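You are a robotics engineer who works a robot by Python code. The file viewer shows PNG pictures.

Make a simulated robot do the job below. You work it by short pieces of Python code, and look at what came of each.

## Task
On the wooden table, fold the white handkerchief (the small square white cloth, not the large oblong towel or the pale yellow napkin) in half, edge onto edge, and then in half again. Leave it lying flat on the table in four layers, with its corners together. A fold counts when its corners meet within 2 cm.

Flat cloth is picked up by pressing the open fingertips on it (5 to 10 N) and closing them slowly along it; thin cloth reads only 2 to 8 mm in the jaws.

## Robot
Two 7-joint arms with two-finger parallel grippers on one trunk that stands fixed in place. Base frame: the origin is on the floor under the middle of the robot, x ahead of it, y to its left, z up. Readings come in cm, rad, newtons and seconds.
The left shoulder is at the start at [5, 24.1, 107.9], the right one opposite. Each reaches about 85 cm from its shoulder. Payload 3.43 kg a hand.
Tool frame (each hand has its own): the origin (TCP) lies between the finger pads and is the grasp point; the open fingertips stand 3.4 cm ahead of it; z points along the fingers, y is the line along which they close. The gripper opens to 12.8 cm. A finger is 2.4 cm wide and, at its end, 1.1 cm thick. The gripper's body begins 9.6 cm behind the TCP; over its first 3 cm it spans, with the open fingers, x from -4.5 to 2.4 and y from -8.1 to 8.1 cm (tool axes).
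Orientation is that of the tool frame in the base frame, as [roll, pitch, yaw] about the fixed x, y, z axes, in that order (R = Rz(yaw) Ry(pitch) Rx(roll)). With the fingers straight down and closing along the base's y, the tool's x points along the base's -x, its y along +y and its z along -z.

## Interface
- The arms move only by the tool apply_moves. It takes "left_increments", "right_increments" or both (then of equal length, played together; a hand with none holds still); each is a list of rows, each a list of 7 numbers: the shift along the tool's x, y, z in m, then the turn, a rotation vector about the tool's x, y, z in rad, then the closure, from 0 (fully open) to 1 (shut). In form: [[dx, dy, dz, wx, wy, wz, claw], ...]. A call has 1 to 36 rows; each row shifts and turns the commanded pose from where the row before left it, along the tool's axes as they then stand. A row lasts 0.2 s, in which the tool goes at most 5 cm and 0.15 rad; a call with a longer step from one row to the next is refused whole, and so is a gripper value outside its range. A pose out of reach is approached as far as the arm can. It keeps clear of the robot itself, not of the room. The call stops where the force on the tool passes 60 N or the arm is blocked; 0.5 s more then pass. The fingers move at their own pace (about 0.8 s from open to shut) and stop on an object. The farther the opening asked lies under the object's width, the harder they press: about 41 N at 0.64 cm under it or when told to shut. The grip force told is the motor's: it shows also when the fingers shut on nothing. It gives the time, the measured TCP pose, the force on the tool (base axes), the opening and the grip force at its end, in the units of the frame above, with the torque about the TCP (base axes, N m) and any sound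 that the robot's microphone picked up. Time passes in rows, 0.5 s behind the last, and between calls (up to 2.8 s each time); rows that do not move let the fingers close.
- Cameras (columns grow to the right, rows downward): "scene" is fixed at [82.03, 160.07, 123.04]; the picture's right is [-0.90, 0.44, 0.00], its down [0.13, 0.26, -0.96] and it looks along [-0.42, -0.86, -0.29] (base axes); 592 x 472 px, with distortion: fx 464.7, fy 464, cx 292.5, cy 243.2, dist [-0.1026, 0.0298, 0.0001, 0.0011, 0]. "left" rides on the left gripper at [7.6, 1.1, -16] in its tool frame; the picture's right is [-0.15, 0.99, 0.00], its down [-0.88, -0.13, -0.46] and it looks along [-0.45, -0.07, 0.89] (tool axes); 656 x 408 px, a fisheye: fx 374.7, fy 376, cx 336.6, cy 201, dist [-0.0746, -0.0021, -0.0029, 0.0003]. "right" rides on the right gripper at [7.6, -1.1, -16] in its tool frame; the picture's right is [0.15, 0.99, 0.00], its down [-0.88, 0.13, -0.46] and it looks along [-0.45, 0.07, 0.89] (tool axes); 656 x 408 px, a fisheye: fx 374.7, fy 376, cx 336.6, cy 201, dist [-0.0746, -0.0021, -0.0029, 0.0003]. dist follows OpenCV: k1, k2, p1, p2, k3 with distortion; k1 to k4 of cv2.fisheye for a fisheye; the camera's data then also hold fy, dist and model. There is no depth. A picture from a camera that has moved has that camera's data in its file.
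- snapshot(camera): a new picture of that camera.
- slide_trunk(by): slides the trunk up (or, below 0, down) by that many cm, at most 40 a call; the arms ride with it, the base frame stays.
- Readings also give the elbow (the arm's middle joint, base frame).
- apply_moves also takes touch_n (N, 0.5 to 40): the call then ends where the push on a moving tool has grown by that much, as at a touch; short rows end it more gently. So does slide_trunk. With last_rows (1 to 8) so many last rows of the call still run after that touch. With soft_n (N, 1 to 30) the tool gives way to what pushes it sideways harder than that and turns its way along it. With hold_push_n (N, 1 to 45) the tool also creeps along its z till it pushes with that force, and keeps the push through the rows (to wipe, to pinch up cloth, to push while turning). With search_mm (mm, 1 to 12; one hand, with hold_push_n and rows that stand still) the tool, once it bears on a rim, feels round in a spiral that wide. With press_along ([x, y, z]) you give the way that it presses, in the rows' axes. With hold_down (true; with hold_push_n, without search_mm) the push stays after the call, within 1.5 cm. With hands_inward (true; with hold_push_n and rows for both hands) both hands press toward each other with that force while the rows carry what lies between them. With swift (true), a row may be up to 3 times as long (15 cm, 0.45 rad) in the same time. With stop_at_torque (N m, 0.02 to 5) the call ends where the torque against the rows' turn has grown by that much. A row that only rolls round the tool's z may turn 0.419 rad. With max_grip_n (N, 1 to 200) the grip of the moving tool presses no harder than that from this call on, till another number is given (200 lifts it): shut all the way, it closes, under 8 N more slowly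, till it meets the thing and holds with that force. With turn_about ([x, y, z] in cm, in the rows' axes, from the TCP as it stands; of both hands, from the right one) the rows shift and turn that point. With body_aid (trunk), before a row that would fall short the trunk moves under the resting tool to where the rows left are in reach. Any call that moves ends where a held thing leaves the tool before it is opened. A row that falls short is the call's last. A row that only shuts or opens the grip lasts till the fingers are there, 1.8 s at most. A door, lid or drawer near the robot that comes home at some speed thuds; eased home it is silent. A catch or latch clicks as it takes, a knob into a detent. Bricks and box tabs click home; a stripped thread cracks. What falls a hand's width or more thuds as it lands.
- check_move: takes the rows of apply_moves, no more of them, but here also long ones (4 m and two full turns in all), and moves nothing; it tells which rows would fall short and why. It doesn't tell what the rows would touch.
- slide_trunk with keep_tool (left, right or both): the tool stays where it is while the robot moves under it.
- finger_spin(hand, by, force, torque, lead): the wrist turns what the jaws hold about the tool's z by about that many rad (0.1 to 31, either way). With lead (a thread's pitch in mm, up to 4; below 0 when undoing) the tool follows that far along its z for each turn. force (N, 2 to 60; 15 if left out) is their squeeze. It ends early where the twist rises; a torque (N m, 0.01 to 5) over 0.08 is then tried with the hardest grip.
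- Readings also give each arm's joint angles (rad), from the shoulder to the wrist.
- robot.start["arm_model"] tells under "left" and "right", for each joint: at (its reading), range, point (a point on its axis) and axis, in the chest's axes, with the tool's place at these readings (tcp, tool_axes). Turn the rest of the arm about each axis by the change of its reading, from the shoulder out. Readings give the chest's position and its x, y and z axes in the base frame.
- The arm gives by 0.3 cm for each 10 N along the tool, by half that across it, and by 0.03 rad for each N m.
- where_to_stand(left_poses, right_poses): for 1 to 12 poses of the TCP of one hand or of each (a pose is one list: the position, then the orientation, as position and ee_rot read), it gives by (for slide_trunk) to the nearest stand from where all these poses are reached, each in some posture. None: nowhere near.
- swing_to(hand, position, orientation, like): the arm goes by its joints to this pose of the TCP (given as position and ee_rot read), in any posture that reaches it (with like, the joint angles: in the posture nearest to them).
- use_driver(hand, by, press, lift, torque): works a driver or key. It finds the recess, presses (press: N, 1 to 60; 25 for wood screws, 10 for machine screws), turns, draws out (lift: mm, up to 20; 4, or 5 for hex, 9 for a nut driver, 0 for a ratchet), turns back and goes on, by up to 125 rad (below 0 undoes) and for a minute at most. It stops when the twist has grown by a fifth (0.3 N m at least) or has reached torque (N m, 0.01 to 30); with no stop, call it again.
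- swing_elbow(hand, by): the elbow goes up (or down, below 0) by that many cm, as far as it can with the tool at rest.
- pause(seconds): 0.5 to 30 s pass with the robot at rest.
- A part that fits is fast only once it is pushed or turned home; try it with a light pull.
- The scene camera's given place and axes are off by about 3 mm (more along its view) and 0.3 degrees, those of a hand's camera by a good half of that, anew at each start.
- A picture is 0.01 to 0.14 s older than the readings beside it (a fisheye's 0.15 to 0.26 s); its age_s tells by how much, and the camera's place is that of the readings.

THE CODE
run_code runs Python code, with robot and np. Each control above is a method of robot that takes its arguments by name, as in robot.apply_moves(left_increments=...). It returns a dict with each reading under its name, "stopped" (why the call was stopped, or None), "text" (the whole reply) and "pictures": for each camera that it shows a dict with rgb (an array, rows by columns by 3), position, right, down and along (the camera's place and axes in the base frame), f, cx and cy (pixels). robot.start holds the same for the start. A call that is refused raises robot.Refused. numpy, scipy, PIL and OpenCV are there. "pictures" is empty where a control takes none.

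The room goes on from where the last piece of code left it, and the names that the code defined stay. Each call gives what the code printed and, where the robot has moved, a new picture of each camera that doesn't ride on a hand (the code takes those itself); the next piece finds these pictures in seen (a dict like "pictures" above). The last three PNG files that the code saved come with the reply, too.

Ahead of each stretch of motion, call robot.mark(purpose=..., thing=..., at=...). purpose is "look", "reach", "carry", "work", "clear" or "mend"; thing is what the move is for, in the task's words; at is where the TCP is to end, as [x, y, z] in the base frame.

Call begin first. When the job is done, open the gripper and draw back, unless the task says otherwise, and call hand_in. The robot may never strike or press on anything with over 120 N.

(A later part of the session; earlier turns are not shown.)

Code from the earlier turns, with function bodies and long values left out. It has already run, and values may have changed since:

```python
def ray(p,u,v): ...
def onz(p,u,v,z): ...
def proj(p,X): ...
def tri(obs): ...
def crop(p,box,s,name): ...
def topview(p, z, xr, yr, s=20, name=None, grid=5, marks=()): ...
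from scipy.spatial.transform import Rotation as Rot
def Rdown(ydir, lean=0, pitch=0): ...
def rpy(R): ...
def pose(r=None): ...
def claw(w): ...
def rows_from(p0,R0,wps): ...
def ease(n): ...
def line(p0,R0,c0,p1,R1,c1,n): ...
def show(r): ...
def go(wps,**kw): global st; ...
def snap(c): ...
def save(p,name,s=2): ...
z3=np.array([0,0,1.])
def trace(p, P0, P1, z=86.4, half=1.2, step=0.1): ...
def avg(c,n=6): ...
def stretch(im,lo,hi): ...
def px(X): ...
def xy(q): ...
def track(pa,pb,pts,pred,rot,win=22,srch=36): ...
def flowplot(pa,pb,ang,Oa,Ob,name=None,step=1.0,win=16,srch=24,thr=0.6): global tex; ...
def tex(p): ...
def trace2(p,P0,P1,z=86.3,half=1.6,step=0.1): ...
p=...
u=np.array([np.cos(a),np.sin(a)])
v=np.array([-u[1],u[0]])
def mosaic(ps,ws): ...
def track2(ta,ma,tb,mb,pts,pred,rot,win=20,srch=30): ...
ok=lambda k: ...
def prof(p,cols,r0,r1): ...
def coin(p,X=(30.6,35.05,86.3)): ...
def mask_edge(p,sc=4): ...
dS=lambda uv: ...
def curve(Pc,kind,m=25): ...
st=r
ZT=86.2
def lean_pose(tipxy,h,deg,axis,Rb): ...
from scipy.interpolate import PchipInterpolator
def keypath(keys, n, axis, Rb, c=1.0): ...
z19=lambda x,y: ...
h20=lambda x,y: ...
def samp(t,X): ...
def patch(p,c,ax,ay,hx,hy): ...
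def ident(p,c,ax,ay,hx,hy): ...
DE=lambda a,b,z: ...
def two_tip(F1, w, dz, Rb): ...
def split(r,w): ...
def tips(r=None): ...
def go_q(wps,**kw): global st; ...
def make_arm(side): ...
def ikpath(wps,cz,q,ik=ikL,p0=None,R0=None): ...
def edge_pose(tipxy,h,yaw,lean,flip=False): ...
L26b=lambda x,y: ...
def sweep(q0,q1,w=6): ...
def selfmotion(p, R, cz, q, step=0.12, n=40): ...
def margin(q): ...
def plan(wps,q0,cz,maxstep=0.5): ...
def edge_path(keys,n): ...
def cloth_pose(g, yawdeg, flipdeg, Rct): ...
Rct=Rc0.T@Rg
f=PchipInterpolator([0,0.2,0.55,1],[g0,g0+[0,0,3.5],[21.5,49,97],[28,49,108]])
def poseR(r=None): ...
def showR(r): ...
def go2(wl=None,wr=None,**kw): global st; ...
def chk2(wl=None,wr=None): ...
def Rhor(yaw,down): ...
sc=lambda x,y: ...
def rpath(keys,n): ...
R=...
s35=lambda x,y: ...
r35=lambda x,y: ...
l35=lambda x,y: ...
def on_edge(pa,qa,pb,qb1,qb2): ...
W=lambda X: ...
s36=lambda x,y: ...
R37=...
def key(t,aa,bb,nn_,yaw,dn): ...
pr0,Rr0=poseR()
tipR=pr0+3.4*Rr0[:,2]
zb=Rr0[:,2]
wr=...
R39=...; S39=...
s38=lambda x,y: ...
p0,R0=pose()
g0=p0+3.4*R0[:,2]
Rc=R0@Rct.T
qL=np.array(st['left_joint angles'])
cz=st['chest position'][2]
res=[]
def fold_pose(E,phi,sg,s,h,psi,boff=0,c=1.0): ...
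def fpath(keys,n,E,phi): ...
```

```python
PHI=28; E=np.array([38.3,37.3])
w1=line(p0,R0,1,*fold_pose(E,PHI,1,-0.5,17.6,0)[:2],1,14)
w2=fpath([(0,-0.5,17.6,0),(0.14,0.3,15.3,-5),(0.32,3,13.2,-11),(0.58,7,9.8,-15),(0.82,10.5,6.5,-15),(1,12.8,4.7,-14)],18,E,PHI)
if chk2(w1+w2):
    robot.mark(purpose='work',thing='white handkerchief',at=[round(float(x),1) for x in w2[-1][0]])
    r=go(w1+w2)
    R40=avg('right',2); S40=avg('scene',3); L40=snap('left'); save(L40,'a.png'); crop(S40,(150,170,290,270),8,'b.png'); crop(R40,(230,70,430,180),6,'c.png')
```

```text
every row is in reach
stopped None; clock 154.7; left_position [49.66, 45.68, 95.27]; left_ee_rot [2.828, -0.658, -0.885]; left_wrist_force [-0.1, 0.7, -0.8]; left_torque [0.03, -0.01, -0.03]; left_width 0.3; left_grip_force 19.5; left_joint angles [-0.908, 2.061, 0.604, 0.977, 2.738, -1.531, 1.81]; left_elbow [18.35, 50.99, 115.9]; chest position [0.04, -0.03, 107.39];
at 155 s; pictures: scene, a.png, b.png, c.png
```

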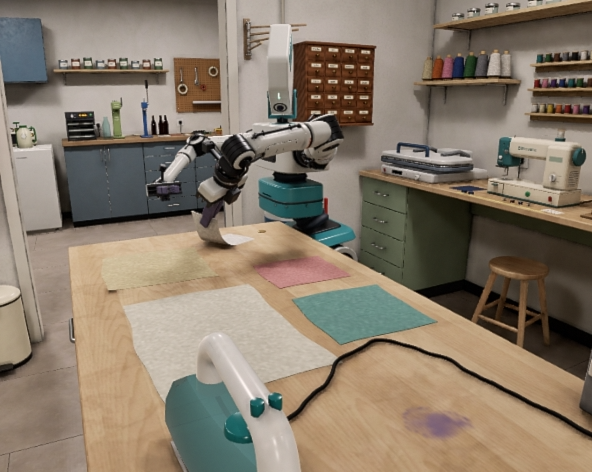

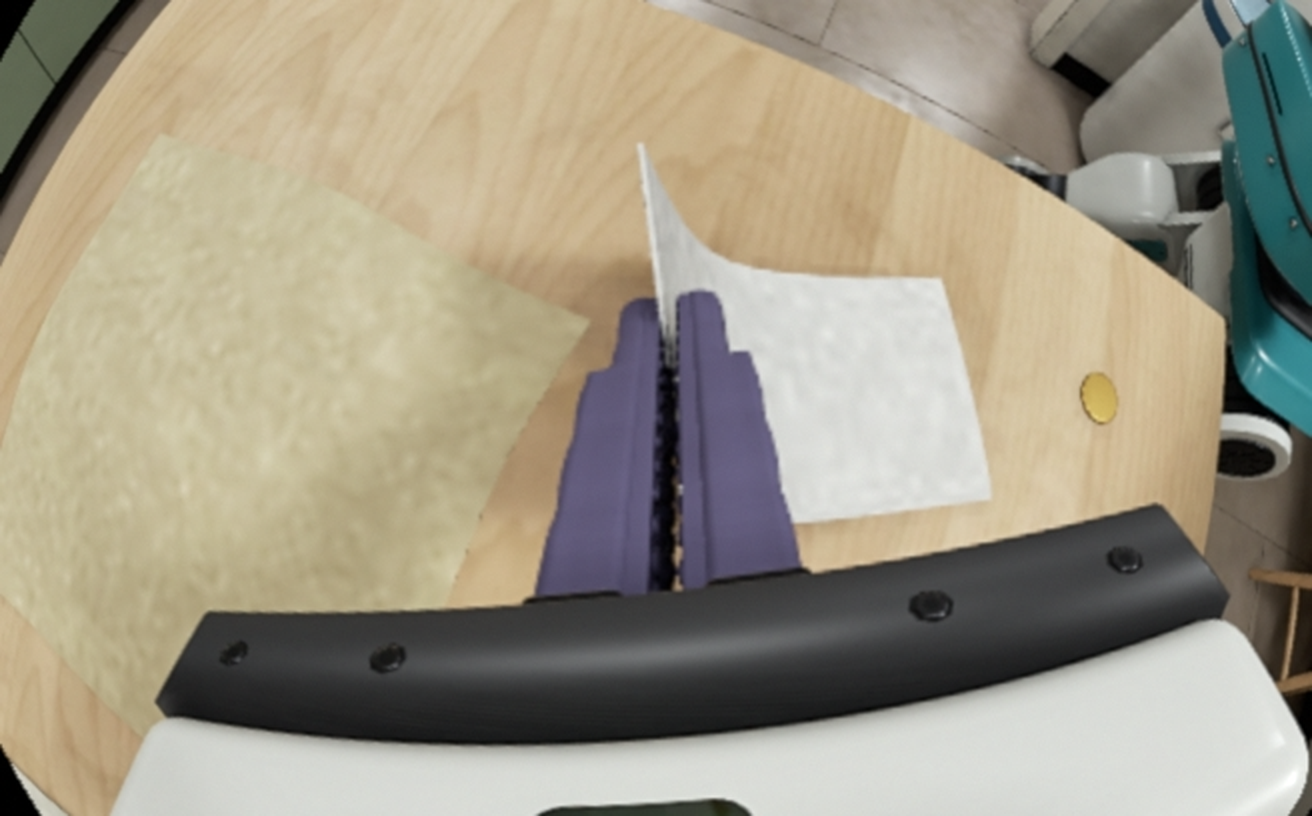

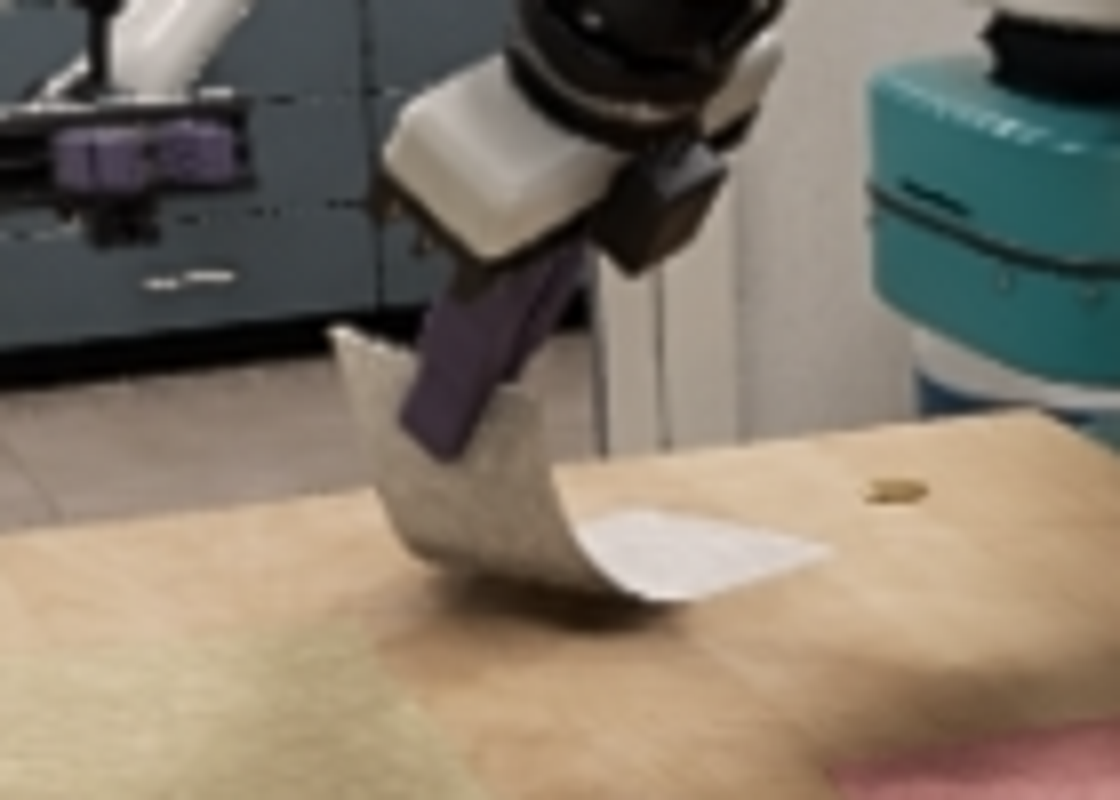

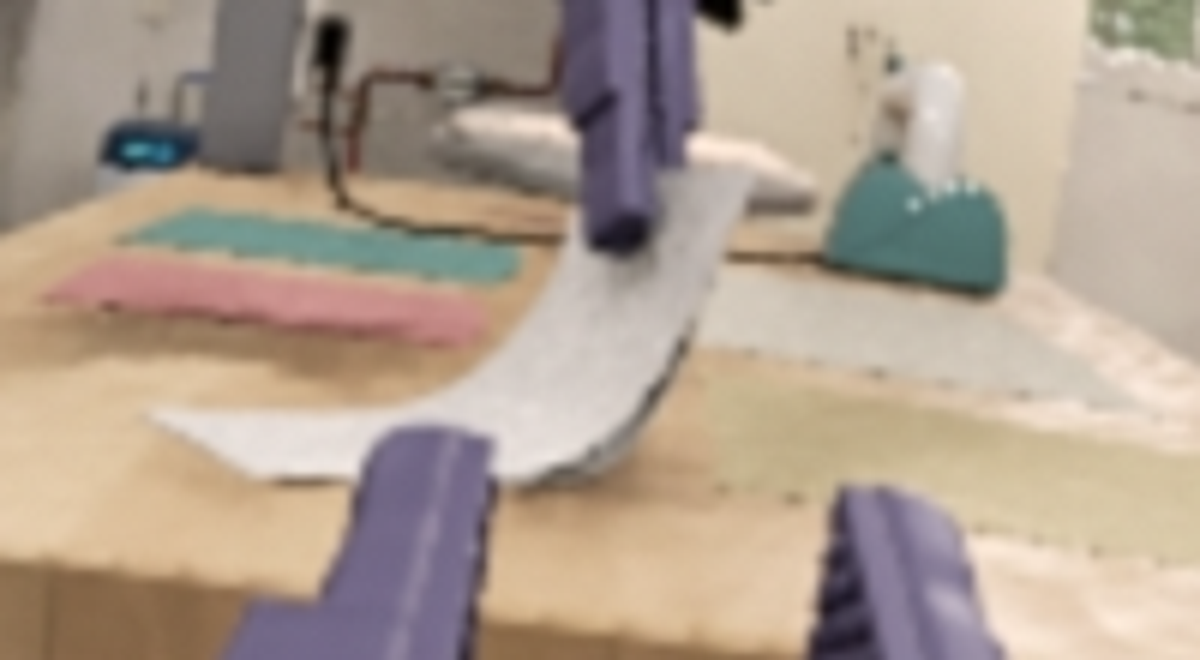

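```python
import inspect
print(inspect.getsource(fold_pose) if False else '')
L41=snap('left'); S41=snap('scene'); R41=snap('right')
save(L41,'L41.png',2)
crop(R41,(200,50,460,200),4,'R41c.png')
print(pose())
for q in [(941,279),(990,499)]:
    print(onz(L40,*h20(*q),86.45))
print(Rct)
print(fold_pose(E,PHI,1,12.8,4.7,-14))
```

```text
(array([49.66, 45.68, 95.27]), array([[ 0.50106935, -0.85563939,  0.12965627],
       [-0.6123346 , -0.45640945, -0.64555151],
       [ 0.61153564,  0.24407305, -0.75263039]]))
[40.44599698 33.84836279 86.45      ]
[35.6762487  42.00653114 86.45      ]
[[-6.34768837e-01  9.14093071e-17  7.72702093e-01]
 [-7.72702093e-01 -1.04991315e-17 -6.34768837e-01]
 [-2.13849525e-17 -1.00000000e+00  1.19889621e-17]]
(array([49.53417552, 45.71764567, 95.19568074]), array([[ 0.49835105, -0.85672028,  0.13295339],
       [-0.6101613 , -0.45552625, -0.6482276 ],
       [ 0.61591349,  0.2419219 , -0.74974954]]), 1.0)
at 155 s; pictures: L41.png, R41c.png
```

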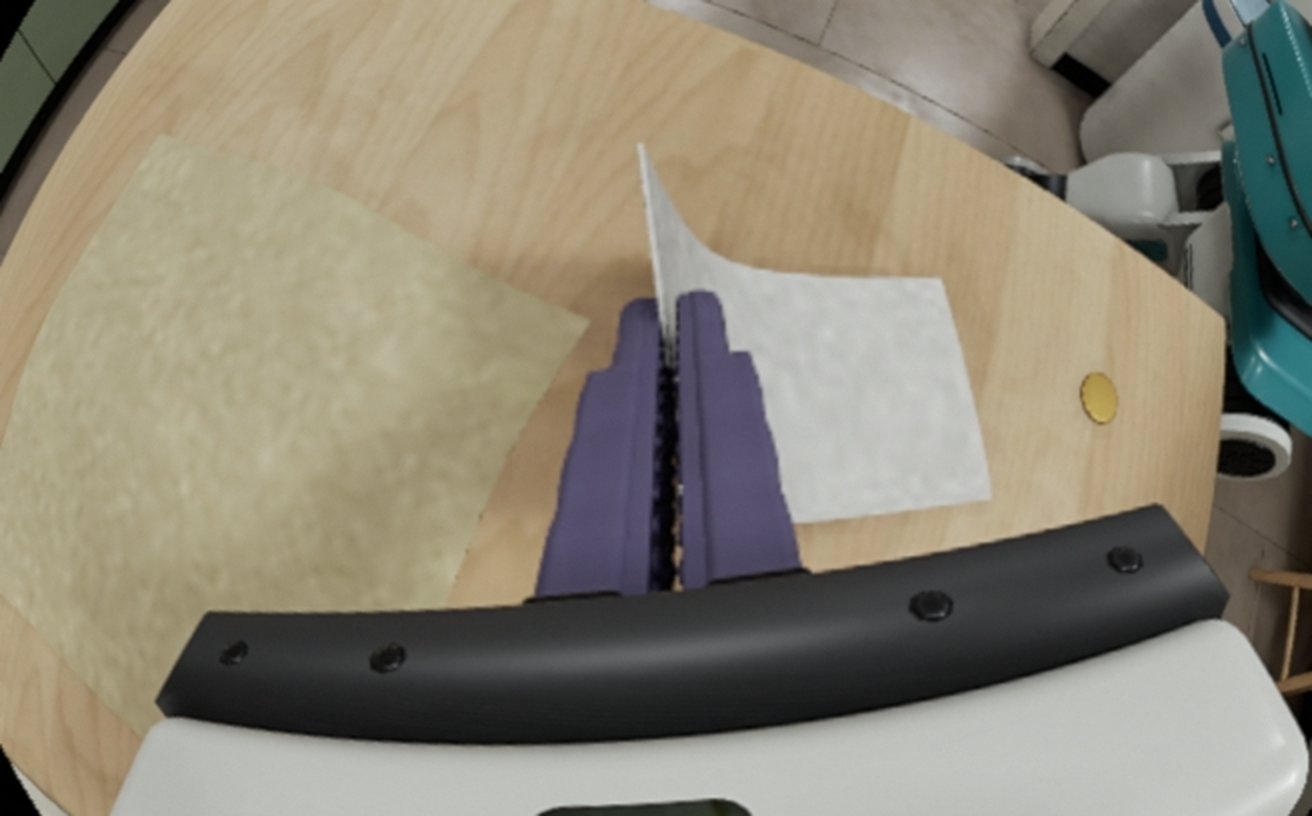

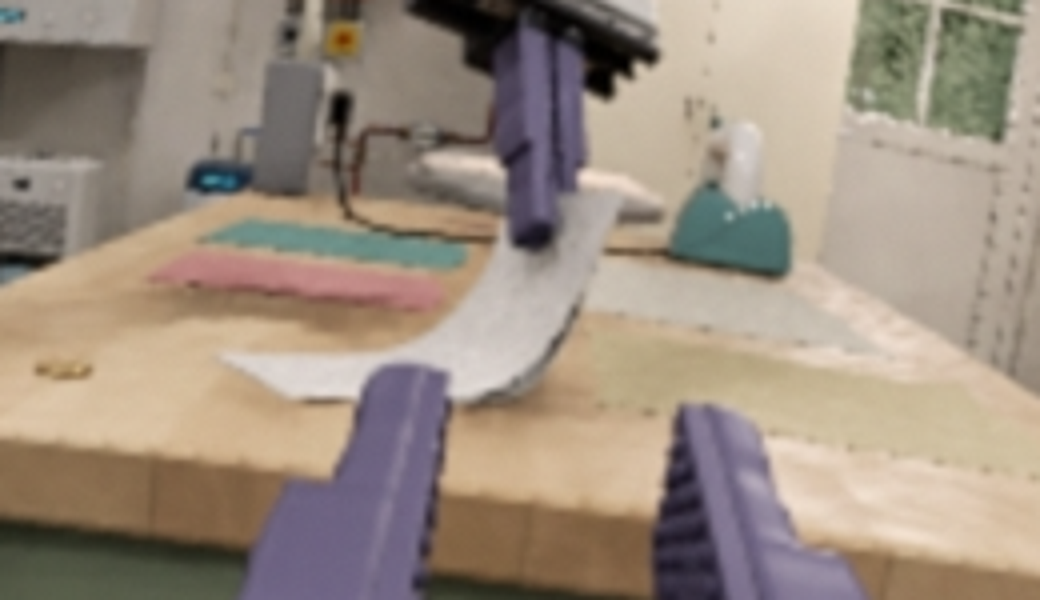

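```python
La=avg('left',4); Ra=avg('right',6); Sa=avg('scene',6)
crop(Ra,(240,70,400,170),7,'Ra.png')
print(tri([(La,*h20(641,143)),(Ra,356.0,99.0)]))
u,v=proj(Sa,np.array([45,42,90.]))[:2]
print(u,v)
crop(Sa,(int(u)-70,int(v)-50,int(u)+70,int(v)+40),8,'Sa.png')
f=np.array([np.cos(np.radians(28)),np.sin(np.radians(28)),0]); l=np.array([-f[1],f[0],0])
H1=np.array([38.3,37.3,ZT])+12.8*f+4.7*z3
up=np.cos(np.radians(14))*z3+np.sin(np.radians(14))*f
print('H1',H1,'corner open',H1+4.9*up-4.85*l,'corner fold',H1+4.9*up+4.85*l)
p,R,_=fold_pose(E,PHI,1,12.8,4.7,-14)
print('H1 in tool',R.T@(H1-p), 'up in tool',R.T@up,'l',R.T@l)
p,R,_=fold_pose(E,PHI,1,12.8,4.7,-14,1.0); print(p)
```

```text
(array([52.82327982, 40.04017533, 95.91166998]), [0.03, 0.03])
Traceback (most recent call last):
  File "code76", line 4, in <module>
    u,v=proj(Sa,np.array([45,42,90.]))[:2]
    ^^^
ValueError: not enough values to unpack (expected 2, got 1)
at 155 s; pictures: Ra.png
```

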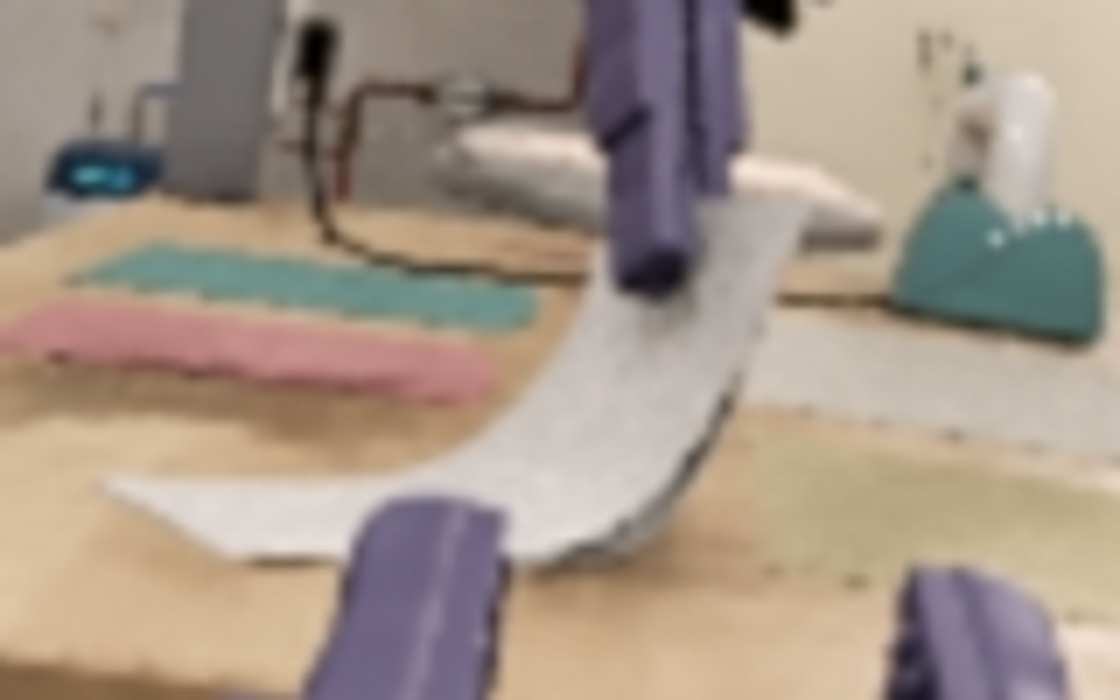

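```python
u,v=proj(Sa,np.array([45,42,90.]))[0]
print(u,v)
crop(Sa,(int(u)-70,int(v)-50,int(u)+70,int(v)+40),8,'Sa.png')
f=np.array([np.cos(np.radians(28)),np.sin(np.radians(28)),0]); l=np.array([-f[1],f[0],0])
H1=np.array([38.3,37.3,ZT])+12.8*f+4.7*z3
up=np.cos(np.radians(14))*z3+np.sin(np.radians(14))*f
print('H1',H1,'corner open',H1+4.9*up-4.85*l,'corner fold',H1+4.9*up+4.85*l)
p,R,_=fold_pose(E,PHI,1,12.8,4.7,-14)
print('H1 in tool',R.T@(H1-p), 'up in tool',R.T@up,'l',R.T@l)
p,R,_=fold_pose(E,PHI,1,12.8,4.7,-14,1.0); print(p)
pm,Rm=pose()
print('corner in tool',Rm.T@(np.array([52.82,40.04,95.91])-pm))
```

```text
223.1785219444539 231.0309040976284
H1 [49.60172919 43.309236   90.9       ] corner open [52.92532761 39.58345989 95.65444906] corner fold [48.37145345 48.14805154 95.65444906]
H1 in tool [-1.14258391e+00  8.19159341e-15  4.79086377e+00] up in tool [ 6.34768837e-01 -1.18524714e-16 -7.72702093e-01] l [-7.72702093e-01  1.37297819e-17 -6.34768837e-01]
[49.06470396 46.60059326 95.19568074]
corner in tool [5.42832912 0.02653556 3.56894086]
at 155 s; pictures: Sa.png
```

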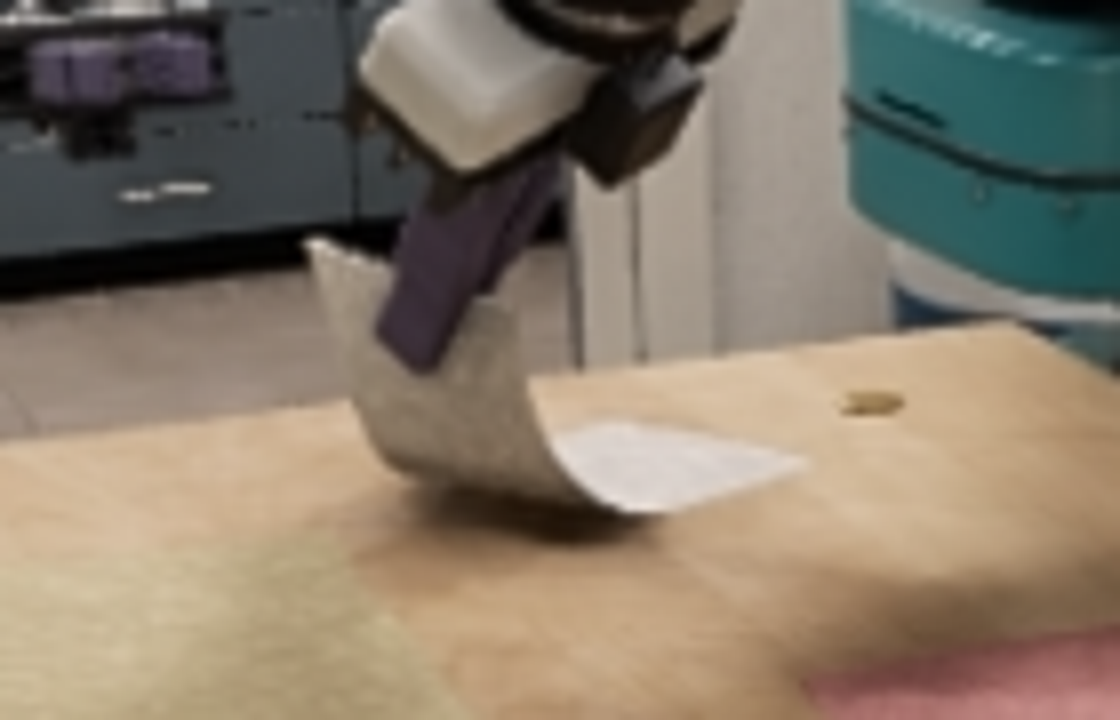

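```python
print(tri([(La,*h20(990,499)),(Ra,254.3,138.6),(Sa,253.9,238.3)]))
print(tri([(La,*h20(941,279)),(Ra,272.7,148.9),(Sa,230.1,233.3)]))
for z in (86.3,86.5,86.7):
    a=onz(La,*h20(941,279),z); b=onz(La,*h20(990,499),z); c=onz(La,*h20(800,523),z); d=onz(La,*h20(850,278),z)
    print(z,a,b,np.linalg.norm(a-b),np.degrees(np.arctan2(-(b-a)[0],(b-a)[1])), 'fold side dir',np.degrees(np.arctan2((c-b)[1],(c-b)[0])),np.linalg.norm(c-b),'open side',np.degrees(np.arctan2((d-a)[1],(d-a)[0])),np.linalg.norm(d-a))
topview(La,86.45,(30,58),(26,54),s=30,name='top41.png')
```

```text
(array([35.82785083, 41.90519281, 86.57018703]), [0.16, 0.17, 0.23])
(array([40.39206712, 33.89947988, 86.65622949]), [0.13, 0.09, 0.13])
86.3 [40.38788288 33.75044872 86.3       ] [35.59037122 41.95610349 86.3       ] 9.5052032270704 30.313084691239386 fold side dir 26.596520595219804 8.431210922293948 open side 26.841896083717447 4.379672778753387
86.5 [40.46536835 33.88100081 86.5       ] [35.70487453 42.02334035 86.5       ] 9.431860609577573 30.313084691239354 fold side dir 26.59652059521979 8.366155282461435 open side 26.84189608371752 4.3458790073123925
86.7 [40.54285382 34.0115529  86.7       ] [35.81937784 42.09057721 86.7       ] 9.35851799208474 30.313084691239343 fold side dir 26.59652059521984 8.30109964262892 open side 26.8418960837175 4.312085235871394
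at 155 s; pictures: top41.png
```

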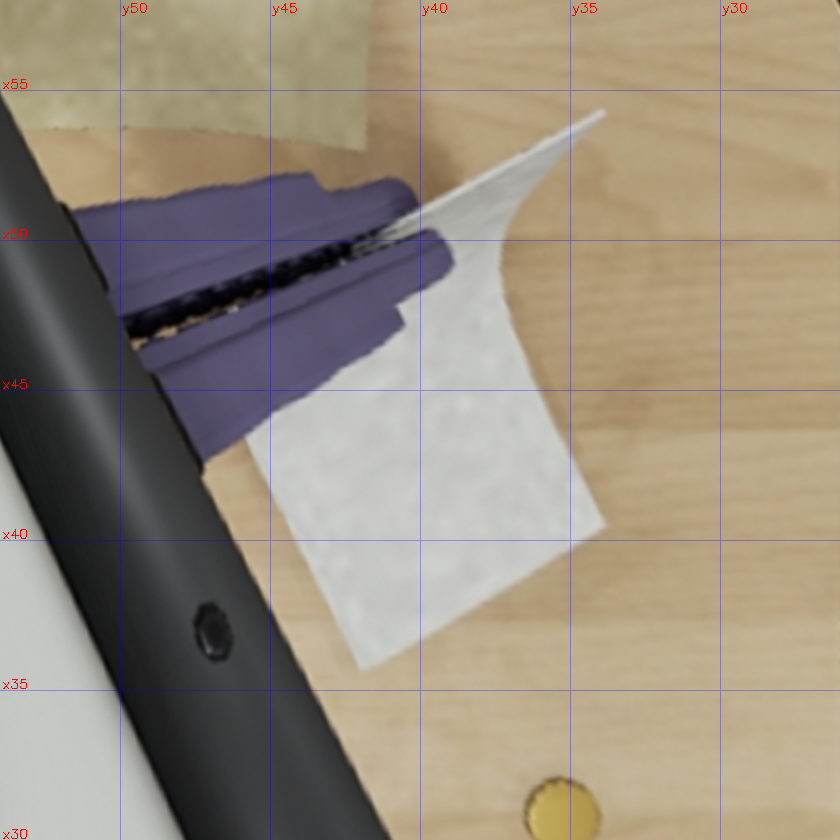

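```python
keys=[(0,12.8,4.7,-14,0),(1,10.3,5.4,0,0.1),(2,7.6,5.0,16,0.2),(3,5.9,3.3,35,0.3),(3.7,5.35,1.8,46,0.3)]
wps=fpath(keys,22,E,PHI)
print(len(wps),wps[0][0],wps[-1][0])
ok=chk2(wps,None); print(ok)
if ok:
    robot.mark(purpose='work',thing='white handkerchief',at=[float(x) for x in wps[-1][0]])
    r=go(wps); show(r)
    L42=snap('left'); R42=avg('right',4); S42=avg('scene',4)
    save(L42,'L42.png',2); crop(R42,(200,70,360,170),7,'R42.png'); crop(S42,(180,181,320,271),8,'S42.png')
```

```text
22 [49.24433027 45.57431546 95.33323519] [39.05782731 40.48704353 91.07538259]
every row is in reach
True
stopped None; clock 159.4; left_position [39.13, 40.35, 91.15]; left_ee_rot [-2.199, -0.458, -1.615]; left_wrist_force [-0.5, 0.0, 2.2]; left_torque [0.06, -0.06, 0.02]; left_width 0.35; left_grip_force 22.6; left_joint angles [-0.475, 0.691, 0.918, 2.316, 1.41, -1.243, 1.796]; left_elbow [-4.48, 45.04, 86.67]; chest position [0.01, -0.04, 107.38]; 
stopped None; clock 159.4; left_position [39.13, 40.35, 91.15]; left_ee_rot [-2.199, -0.458, -1.615]; left_wrist_force [-0.5, 0.0, 2.2]; left_torque [0.06, -0.06, 0.02]; left_width 0.35; left_grip_force 22.6; left_joint angles [-0.475, 0.691, 0.918, 2.316, 1.41, -1.243, 1.796]; left_elbow [-4.48, 45.04, 86.67]; chest position [0.01, -0.04, 107.38];
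at 159 s; pictures: scene, L42.png, R42.png, S42.png
```

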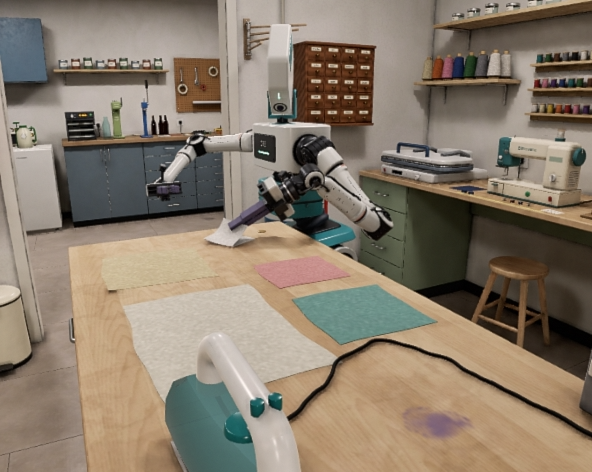

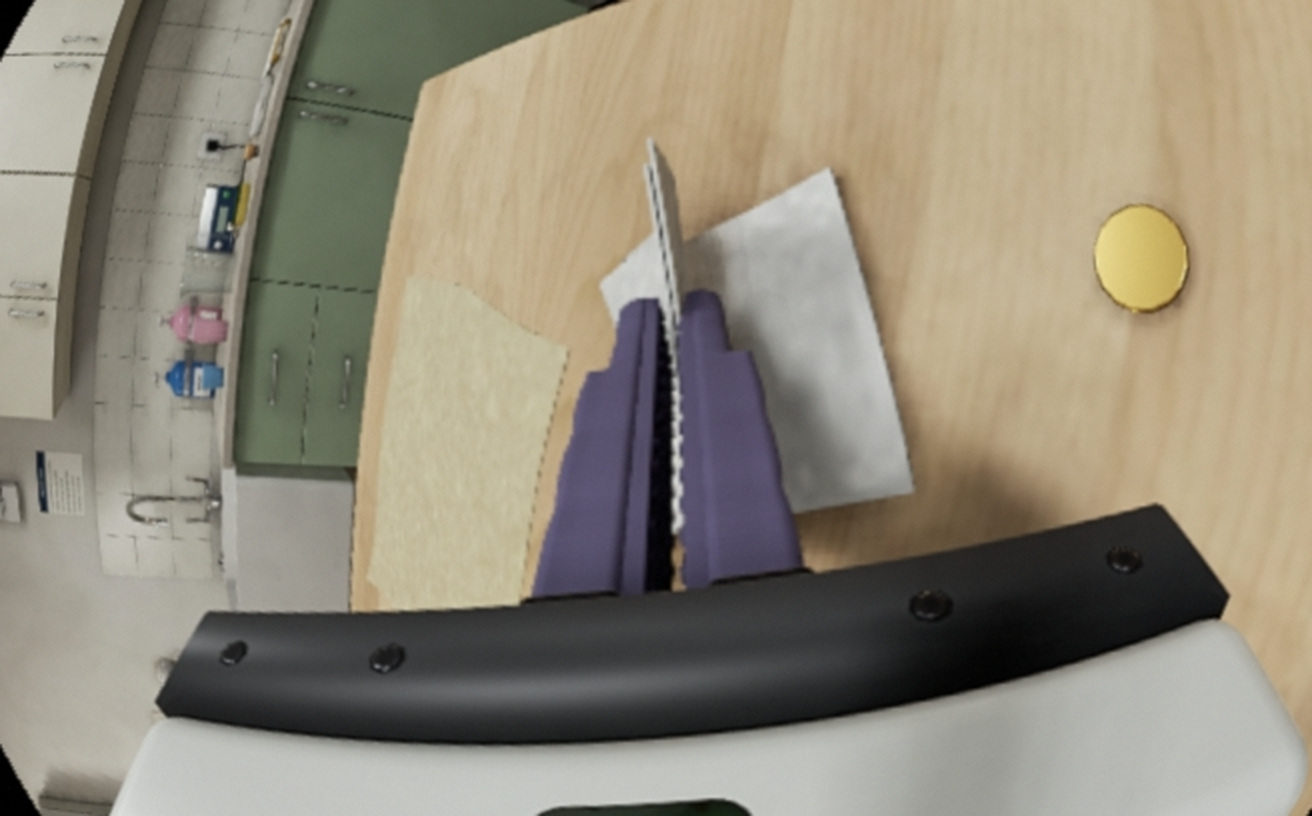

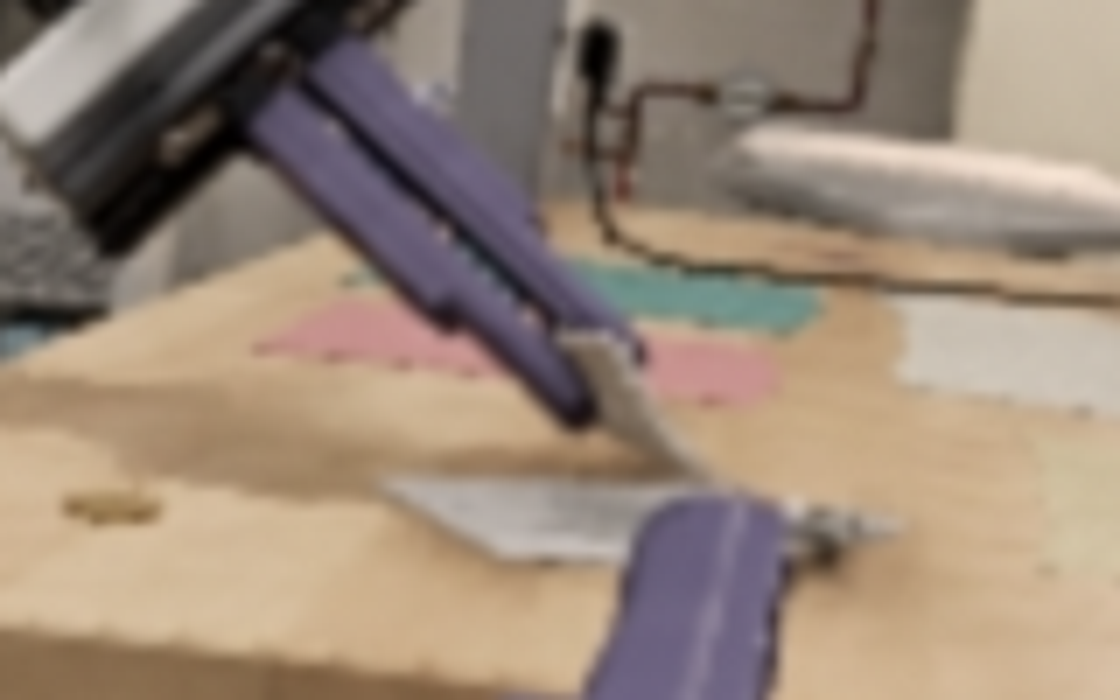

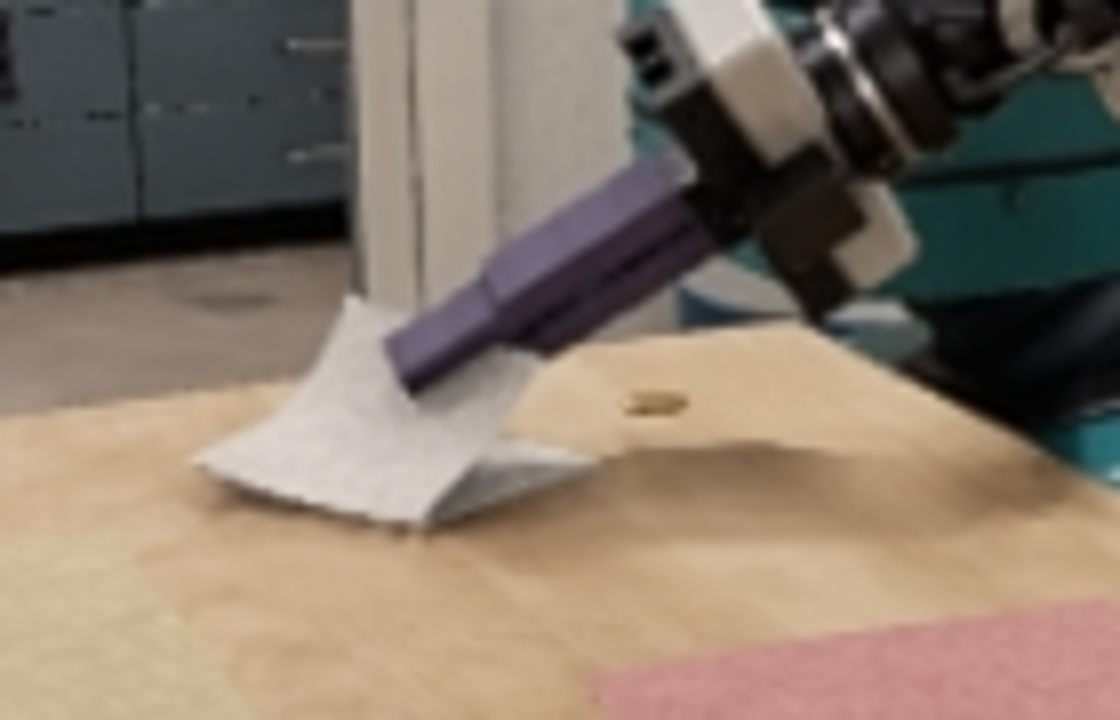

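```python
f=np.array([np.cos(np.radians(28)),np.sin(np.radians(28)),0]); l=np.array([-f[1],f[0],0])
def sl(p): 
    d=np.array(p)-np.array([38.3,37.3,ZT]); return np.round([d@f,d@l,d[2]],2)
a=onz(L42,*h20(830,169),86.5); b=onz(L42,*h20(912,491),86.5)
print('free open',a,sl(a),'free fold',b,sl(b))
def c7(x,y): return (200+(x+.5)/7-.5,70+(y+.5)/7-.5)
def c8(x,y): return (180+(x+.5)/8-.5,181+(y+.5)/8-.5)
q=tri([(L42,*h20(601,283)),(R42,*c7(905,527)),(S42,*c8(192,462))]); print('hinge2 open',q,sl(q[0]))
q=tri([(L42,*h20(652,140)),(R42,*c7(558,335)),(S42,*c8(348,295))]); print('held open',q,sl(q[0]))
q=tri([(L42,*h20(678,530)),(S42,*c8(543,355))]); print('held fold',q,sl(q[0]))
q=onz(S42,*c8(425,522),86.6); print('hinge2 fold',q,sl(q))
print(tips())
```

```text
free open [39.85342923 33.8046712  86.5       ] [-0.27 -3.82  0.3 ] free fold [34.92627032 41.57615596 86.5       ] [-0.97  5.36  0.3 ]
hinge2 open (array([49.36597655, 38.41384606, 87.49062026]), [0.19, 0.17, 0.26]) [10.29 -4.21  1.29]
held open (array([41.49237094, 34.04329398, 91.67650771]), [0.38, 0.75, 0.83]) [ 1.29 -4.37  5.48]
held fold (array([38.19806779, 43.37522972, 91.11381147]), [0.23, 0.23]) [2.76 5.41 4.91]
hinge2 fold [43.66939819 45.71071392 86.6       ] [8.69 4.91 0.4 ]
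(array([41.46233011, 39.13867075, 88.90421668]), array([42.21598831, 39.55294788, 89.81134058]))
at 159 s; pictures: none, as the robot has not moved
```

```python
from PIL import Image, ImageDraw
def W(s,b,h): return np.array([38.3,37.3,ZT])+s*f+b*l+h*z3
def overlay(p,box,sc,pts,name):
    im=Image.fromarray(np.clip(p['rgb'],0,255).astype(np.uint8)).crop(box).resize(((box[2]-box[0])*sc,(box[3]-box[1])*sc),Image.BICUBIC)
    d=ImageDraw.Draw(im)
    for P,col in pts:
        u,v=proj(p,np.array(P))[0]; x=(u-box[0]+.5)*sc; y=(v-box[1]+.5)*sc
        d.ellipse([x-3,y-3,x+3,y+3],fill=col)
    im.save(name)
pts=[(W(-0.27,-3.82,.3),'red'),(W(-0.97,5.36,.3),'red'),(W(9.5,-4.05,.4),'blue'),(W(8.85,5.3,.4),'blue'),(W(5.2,-4.2,1.95),'green'),(W(5.2,5.4,1.95),'green'),(W(1.68,-4.2,5.35),'magenta'),(W(1.68,5.4,5.35),'magenta')]
S42=avg('scene',10); R42=avg('right',10); L42=avg('left',4)
overlay(S42,(195,210,265,255),16,pts,'o1.png'); overlay(R42,(245,105,345,165),11,pts,'o2.png'); overlay(L42,(280,50,480,280),4,pts,'o3.png')
```

```text
at 159 s; pictures: o1.png, o2.png, o3.png
```

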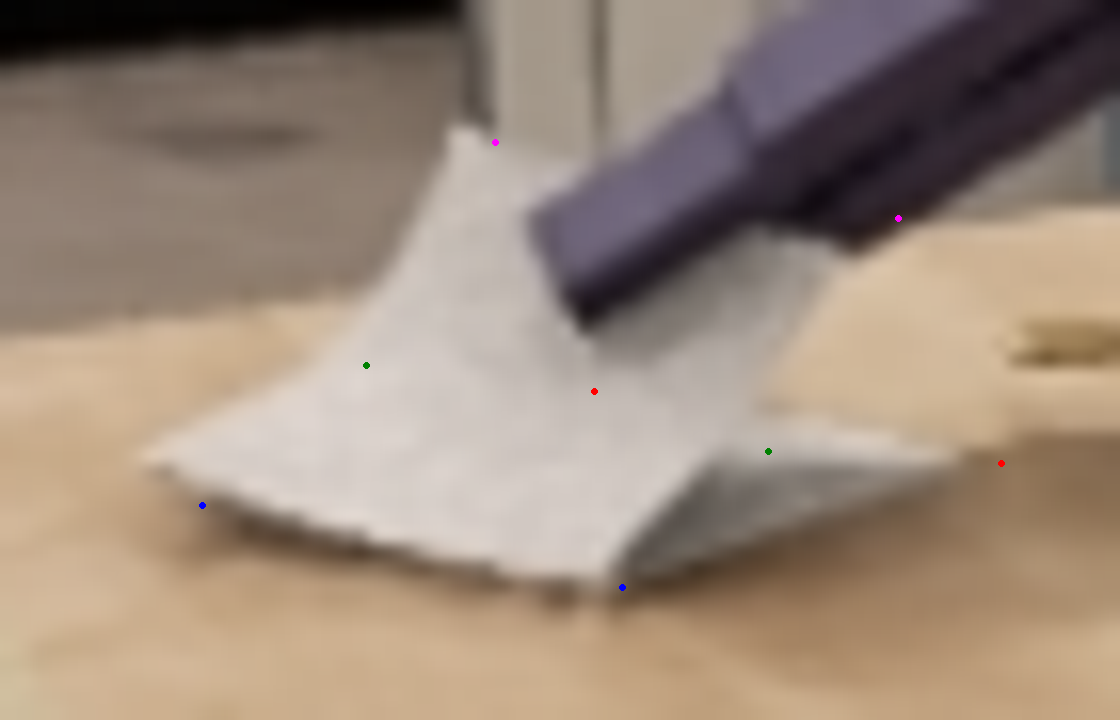

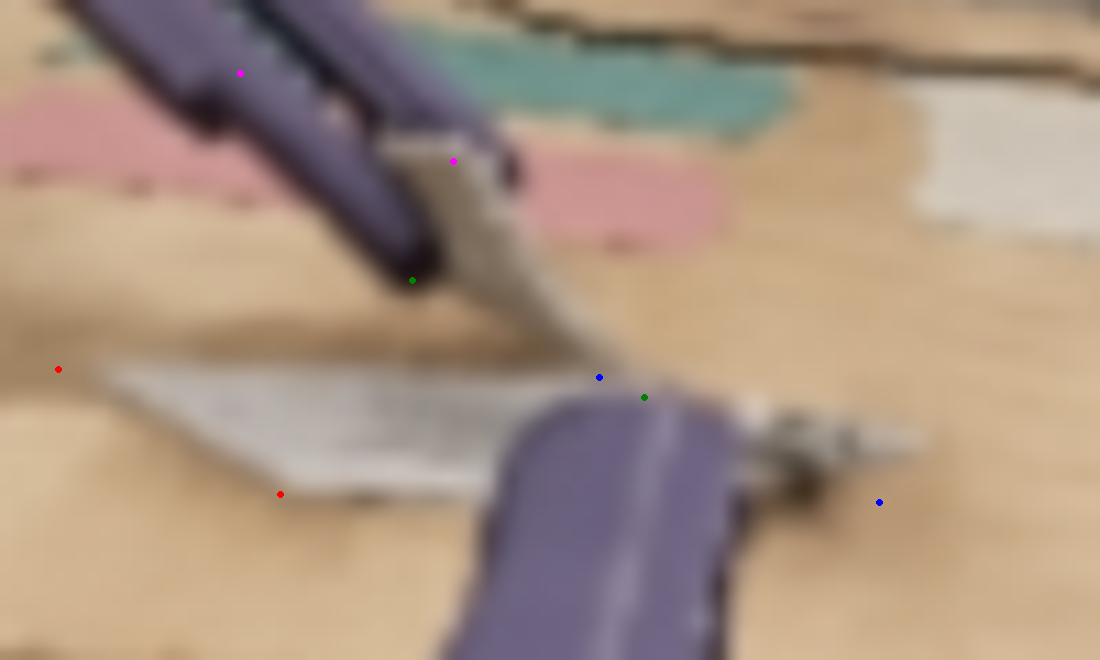

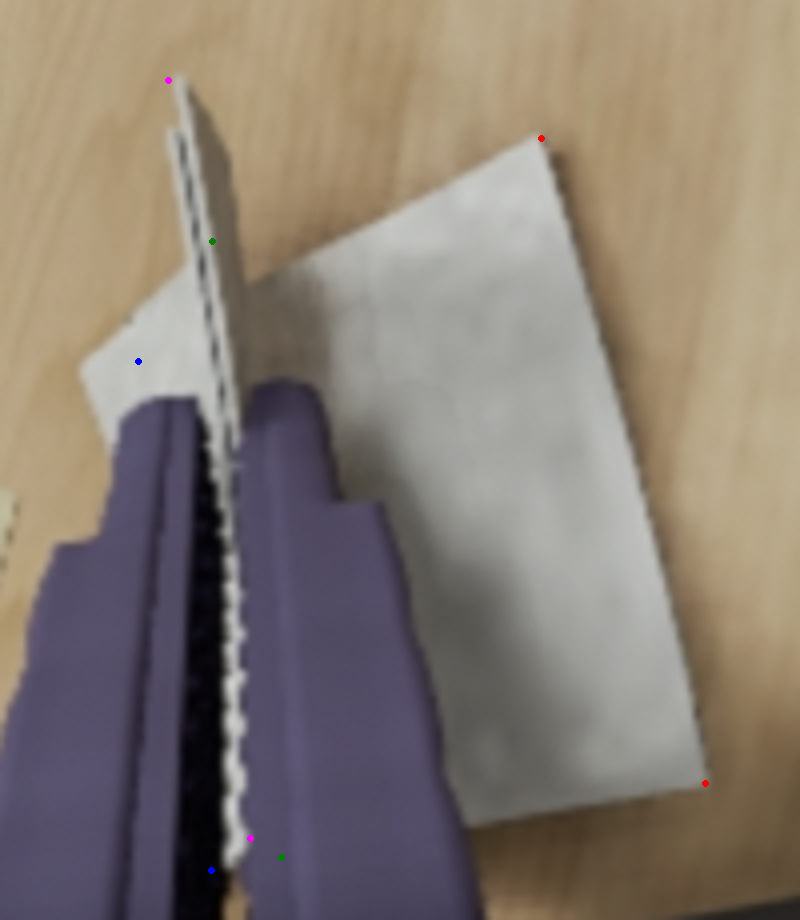

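```python
keys=[(0,5.35,1.8,46,0.3),(1,4.95,1.35,50,0.35),(2,4.7,1.0,54,0.4)]
wps=fpath(keys,6,E,PHI)
print(wps[0][0],wps[-1][0])
p,R,_=wps[-1]
# lowest points of finger and body
for name,pt in [('tip',(-1.2,1.25,3.4)),('tip',(1.2,1.25,3.4)),('body',(-4.5,8.1,-9.6)),('body',(2.4,8.1,-9.6)),('cam',(9,3,-15))]:
    print(name,p+R@np.array(pt))
ok=chk2(wps,None); print(ok)
if ok:
    robot.mark(purpose='work',thing='white handkerchief',at=[float(x) for x in wps[-1][0]])
    r=go(wps,touch_n=4); show(r)
    L43=avg('left',3); R43=avg('right',6); S43=avg('scene',6)
    overlay(S43,(195,210,265,255),16,pts[:4],'o1.png'); overlay(R43,(215,85,345,165),9,pts[:4],'o2.png'); overlay(L43,(280,50,480,280),4,pts[:4],'o3.png')
```

```text
[38.90913689 40.42161622 90.90367913] [38.08641838 40.08379325 89.8022353 ]
tip [40.4363597  39.93911772 86.7990129 ]
tip [40.2187609  37.72308419 87.69447152]
body [26.13101232 44.56675137 85.9303685 ]
body [25.50541576 38.19565497 88.50481205]
cam [22.96403955 34.95063116 97.54589758]
every row is in reach
True
stopped None; clock 161.1; left_position [37.94, 40.15, 89.81]; left_ee_rot [-2.079, -0.378, -1.675]; left_wrist_force [0.0, 0.0, 3.0]; left_torque [0.09, -0.19, 0.03]; left_width 0.41; left_grip_force 20.0; left_joint angles [-0.527, 0.531, 0.927, 2.368, 1.379, -1.155, 1.592]; left_elbow [-6.97, 41.17, 84.47]; chest position [0.03, -0.04, 107.39]; 
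stopped None; clock 161.1; left_position [37.94, 40.15, 89.81]; left_ee_rot [-2.079, -0.378, -1.675]; left_wrist_force [0.0, 0.0, 3.0]; left_torque [0.09, -0.19, 0.03]; left_width 0.41; left_grip_force 20.0; left_joint angles [-0.527, 0.531, 0.927, 2.368, 1.379, -1.155, 1.592]; left_elbow [-6.97, 41.17, 84.47]; chest position [0.03, -0.04, 107.39];
at 161 s; pictures: scene, o1.png, o2.png, o3.png
```

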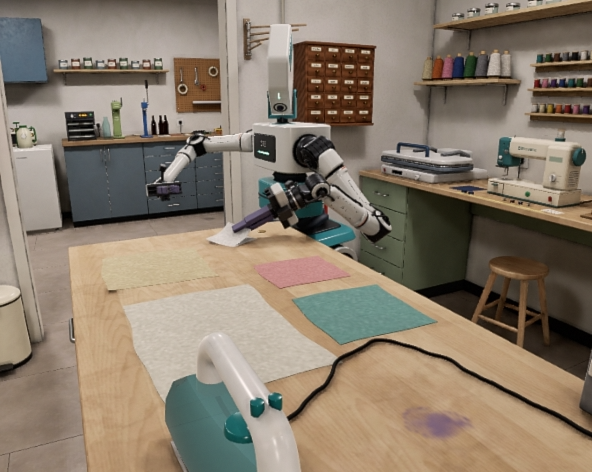

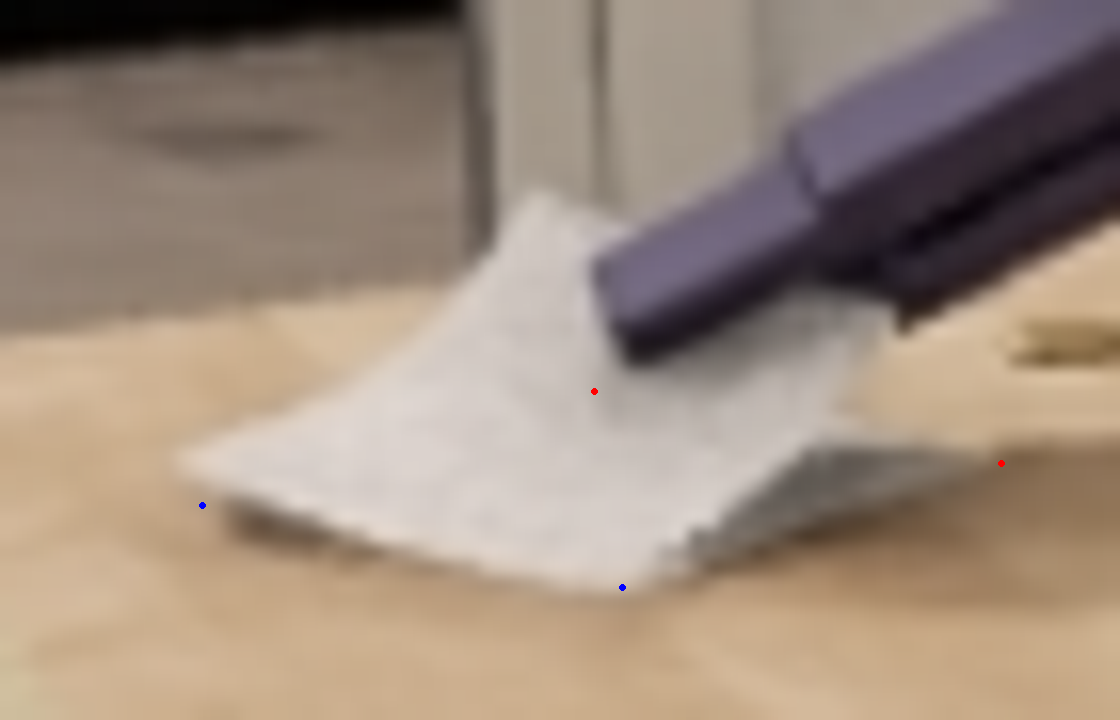

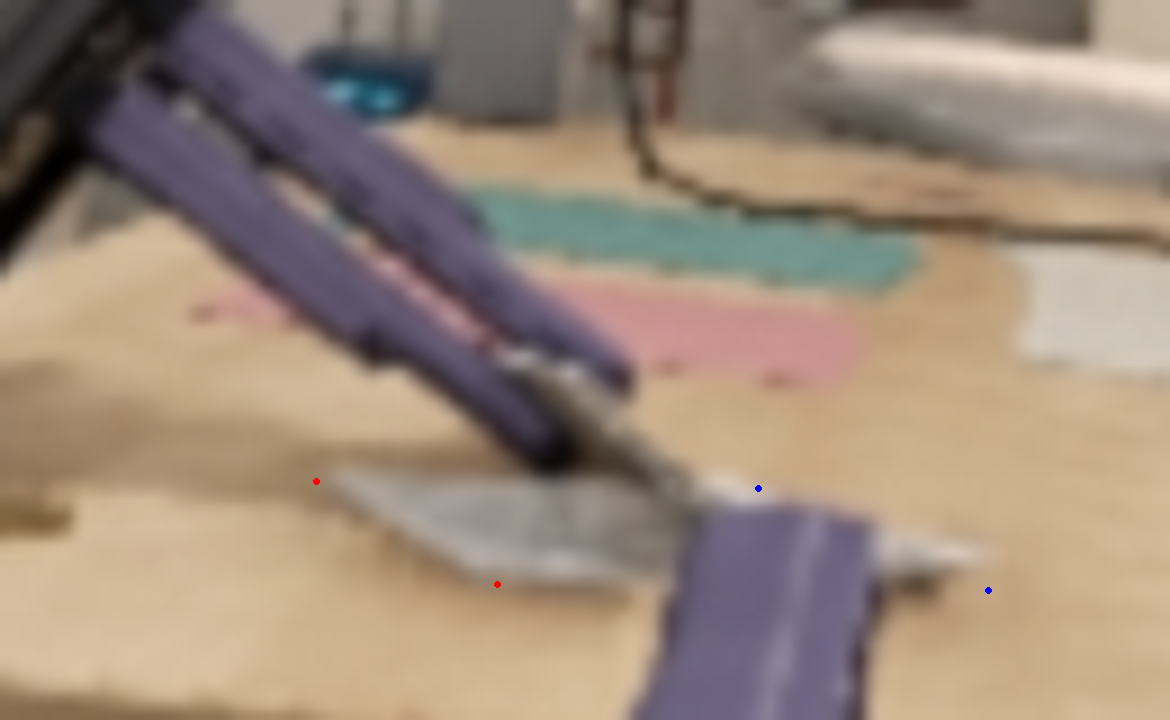

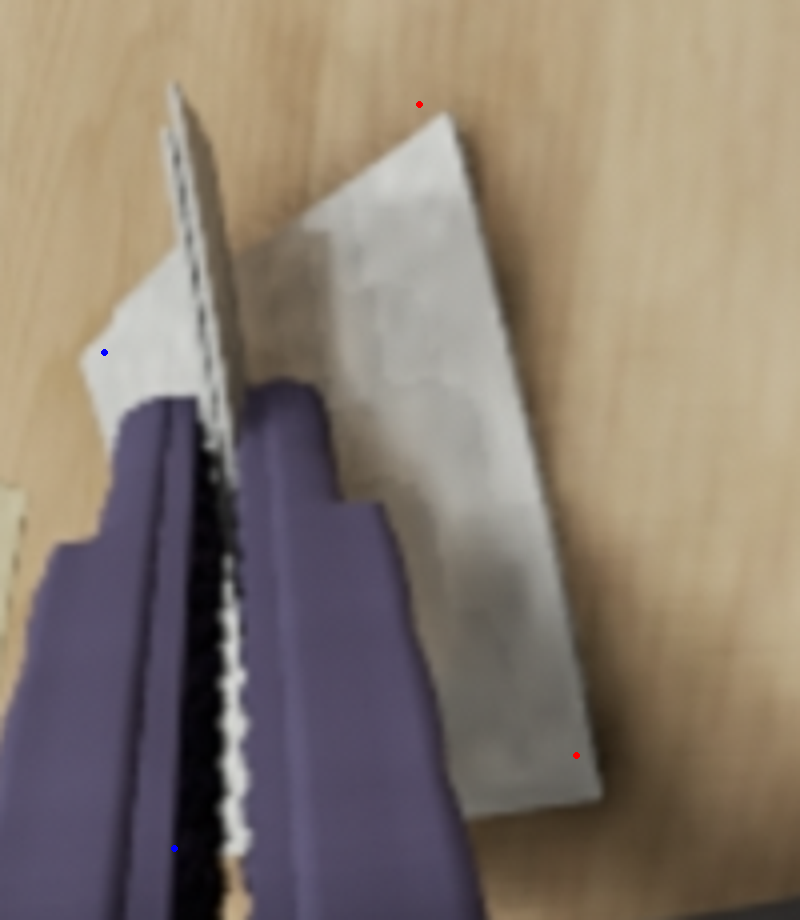

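```python
p0,R0,_=wps[-1]
w2=[]
for i,(w,sh) in enumerate([(0.3,0.15),(1.0,0.55),(1.8,0.95),(2.6,1.3),(2.6,1.35)]):
    w2.append((p0-R0[:,1]*sh,R0,1.0 if i==0 else claw(w)))
p1=w2[-1][0]
for d,hh in [(0.5,0),(1.3,0.02),(2.2,0.05),(3.2,0.1),(4.2,0.2),(5.1,0.5),(5.8,1.1),(6.2,1.8)]:
    w2.append((p1-f*d+z3*hh,R0,claw(2.6)))
ok=chk2(w2,None); print(ok,w2[-1][0])
if ok:
    robot.mark(purpose='clear',thing='white handkerchief',at=[float(x) for x in w2[-1][0]])
    r=go(w2); show(r)
    L44=avg('left',3); R44=avg('right',6); S44=avg('scene',6)
    overlay(S44,(195,210,265,255),16,pts[:4],'o1.png'); overlay(R44,(215,85,345,165),9,pts[:4],'o2.png'); save(L44,'L44.png',2)
```

```text
left hand would fall short: row 12, 13 (row 12: joint 4 at its end (1 is at the shoulder); short by 0.5 cm and 0.0 rad; the last pose is in reach with the trunk moved by 5.0 cm; with body_aid the robot looks for a place from which the rows are in reach)
False [33.31277113 37.54559998 92.69440824]
at 161 s; pictures: scene
```

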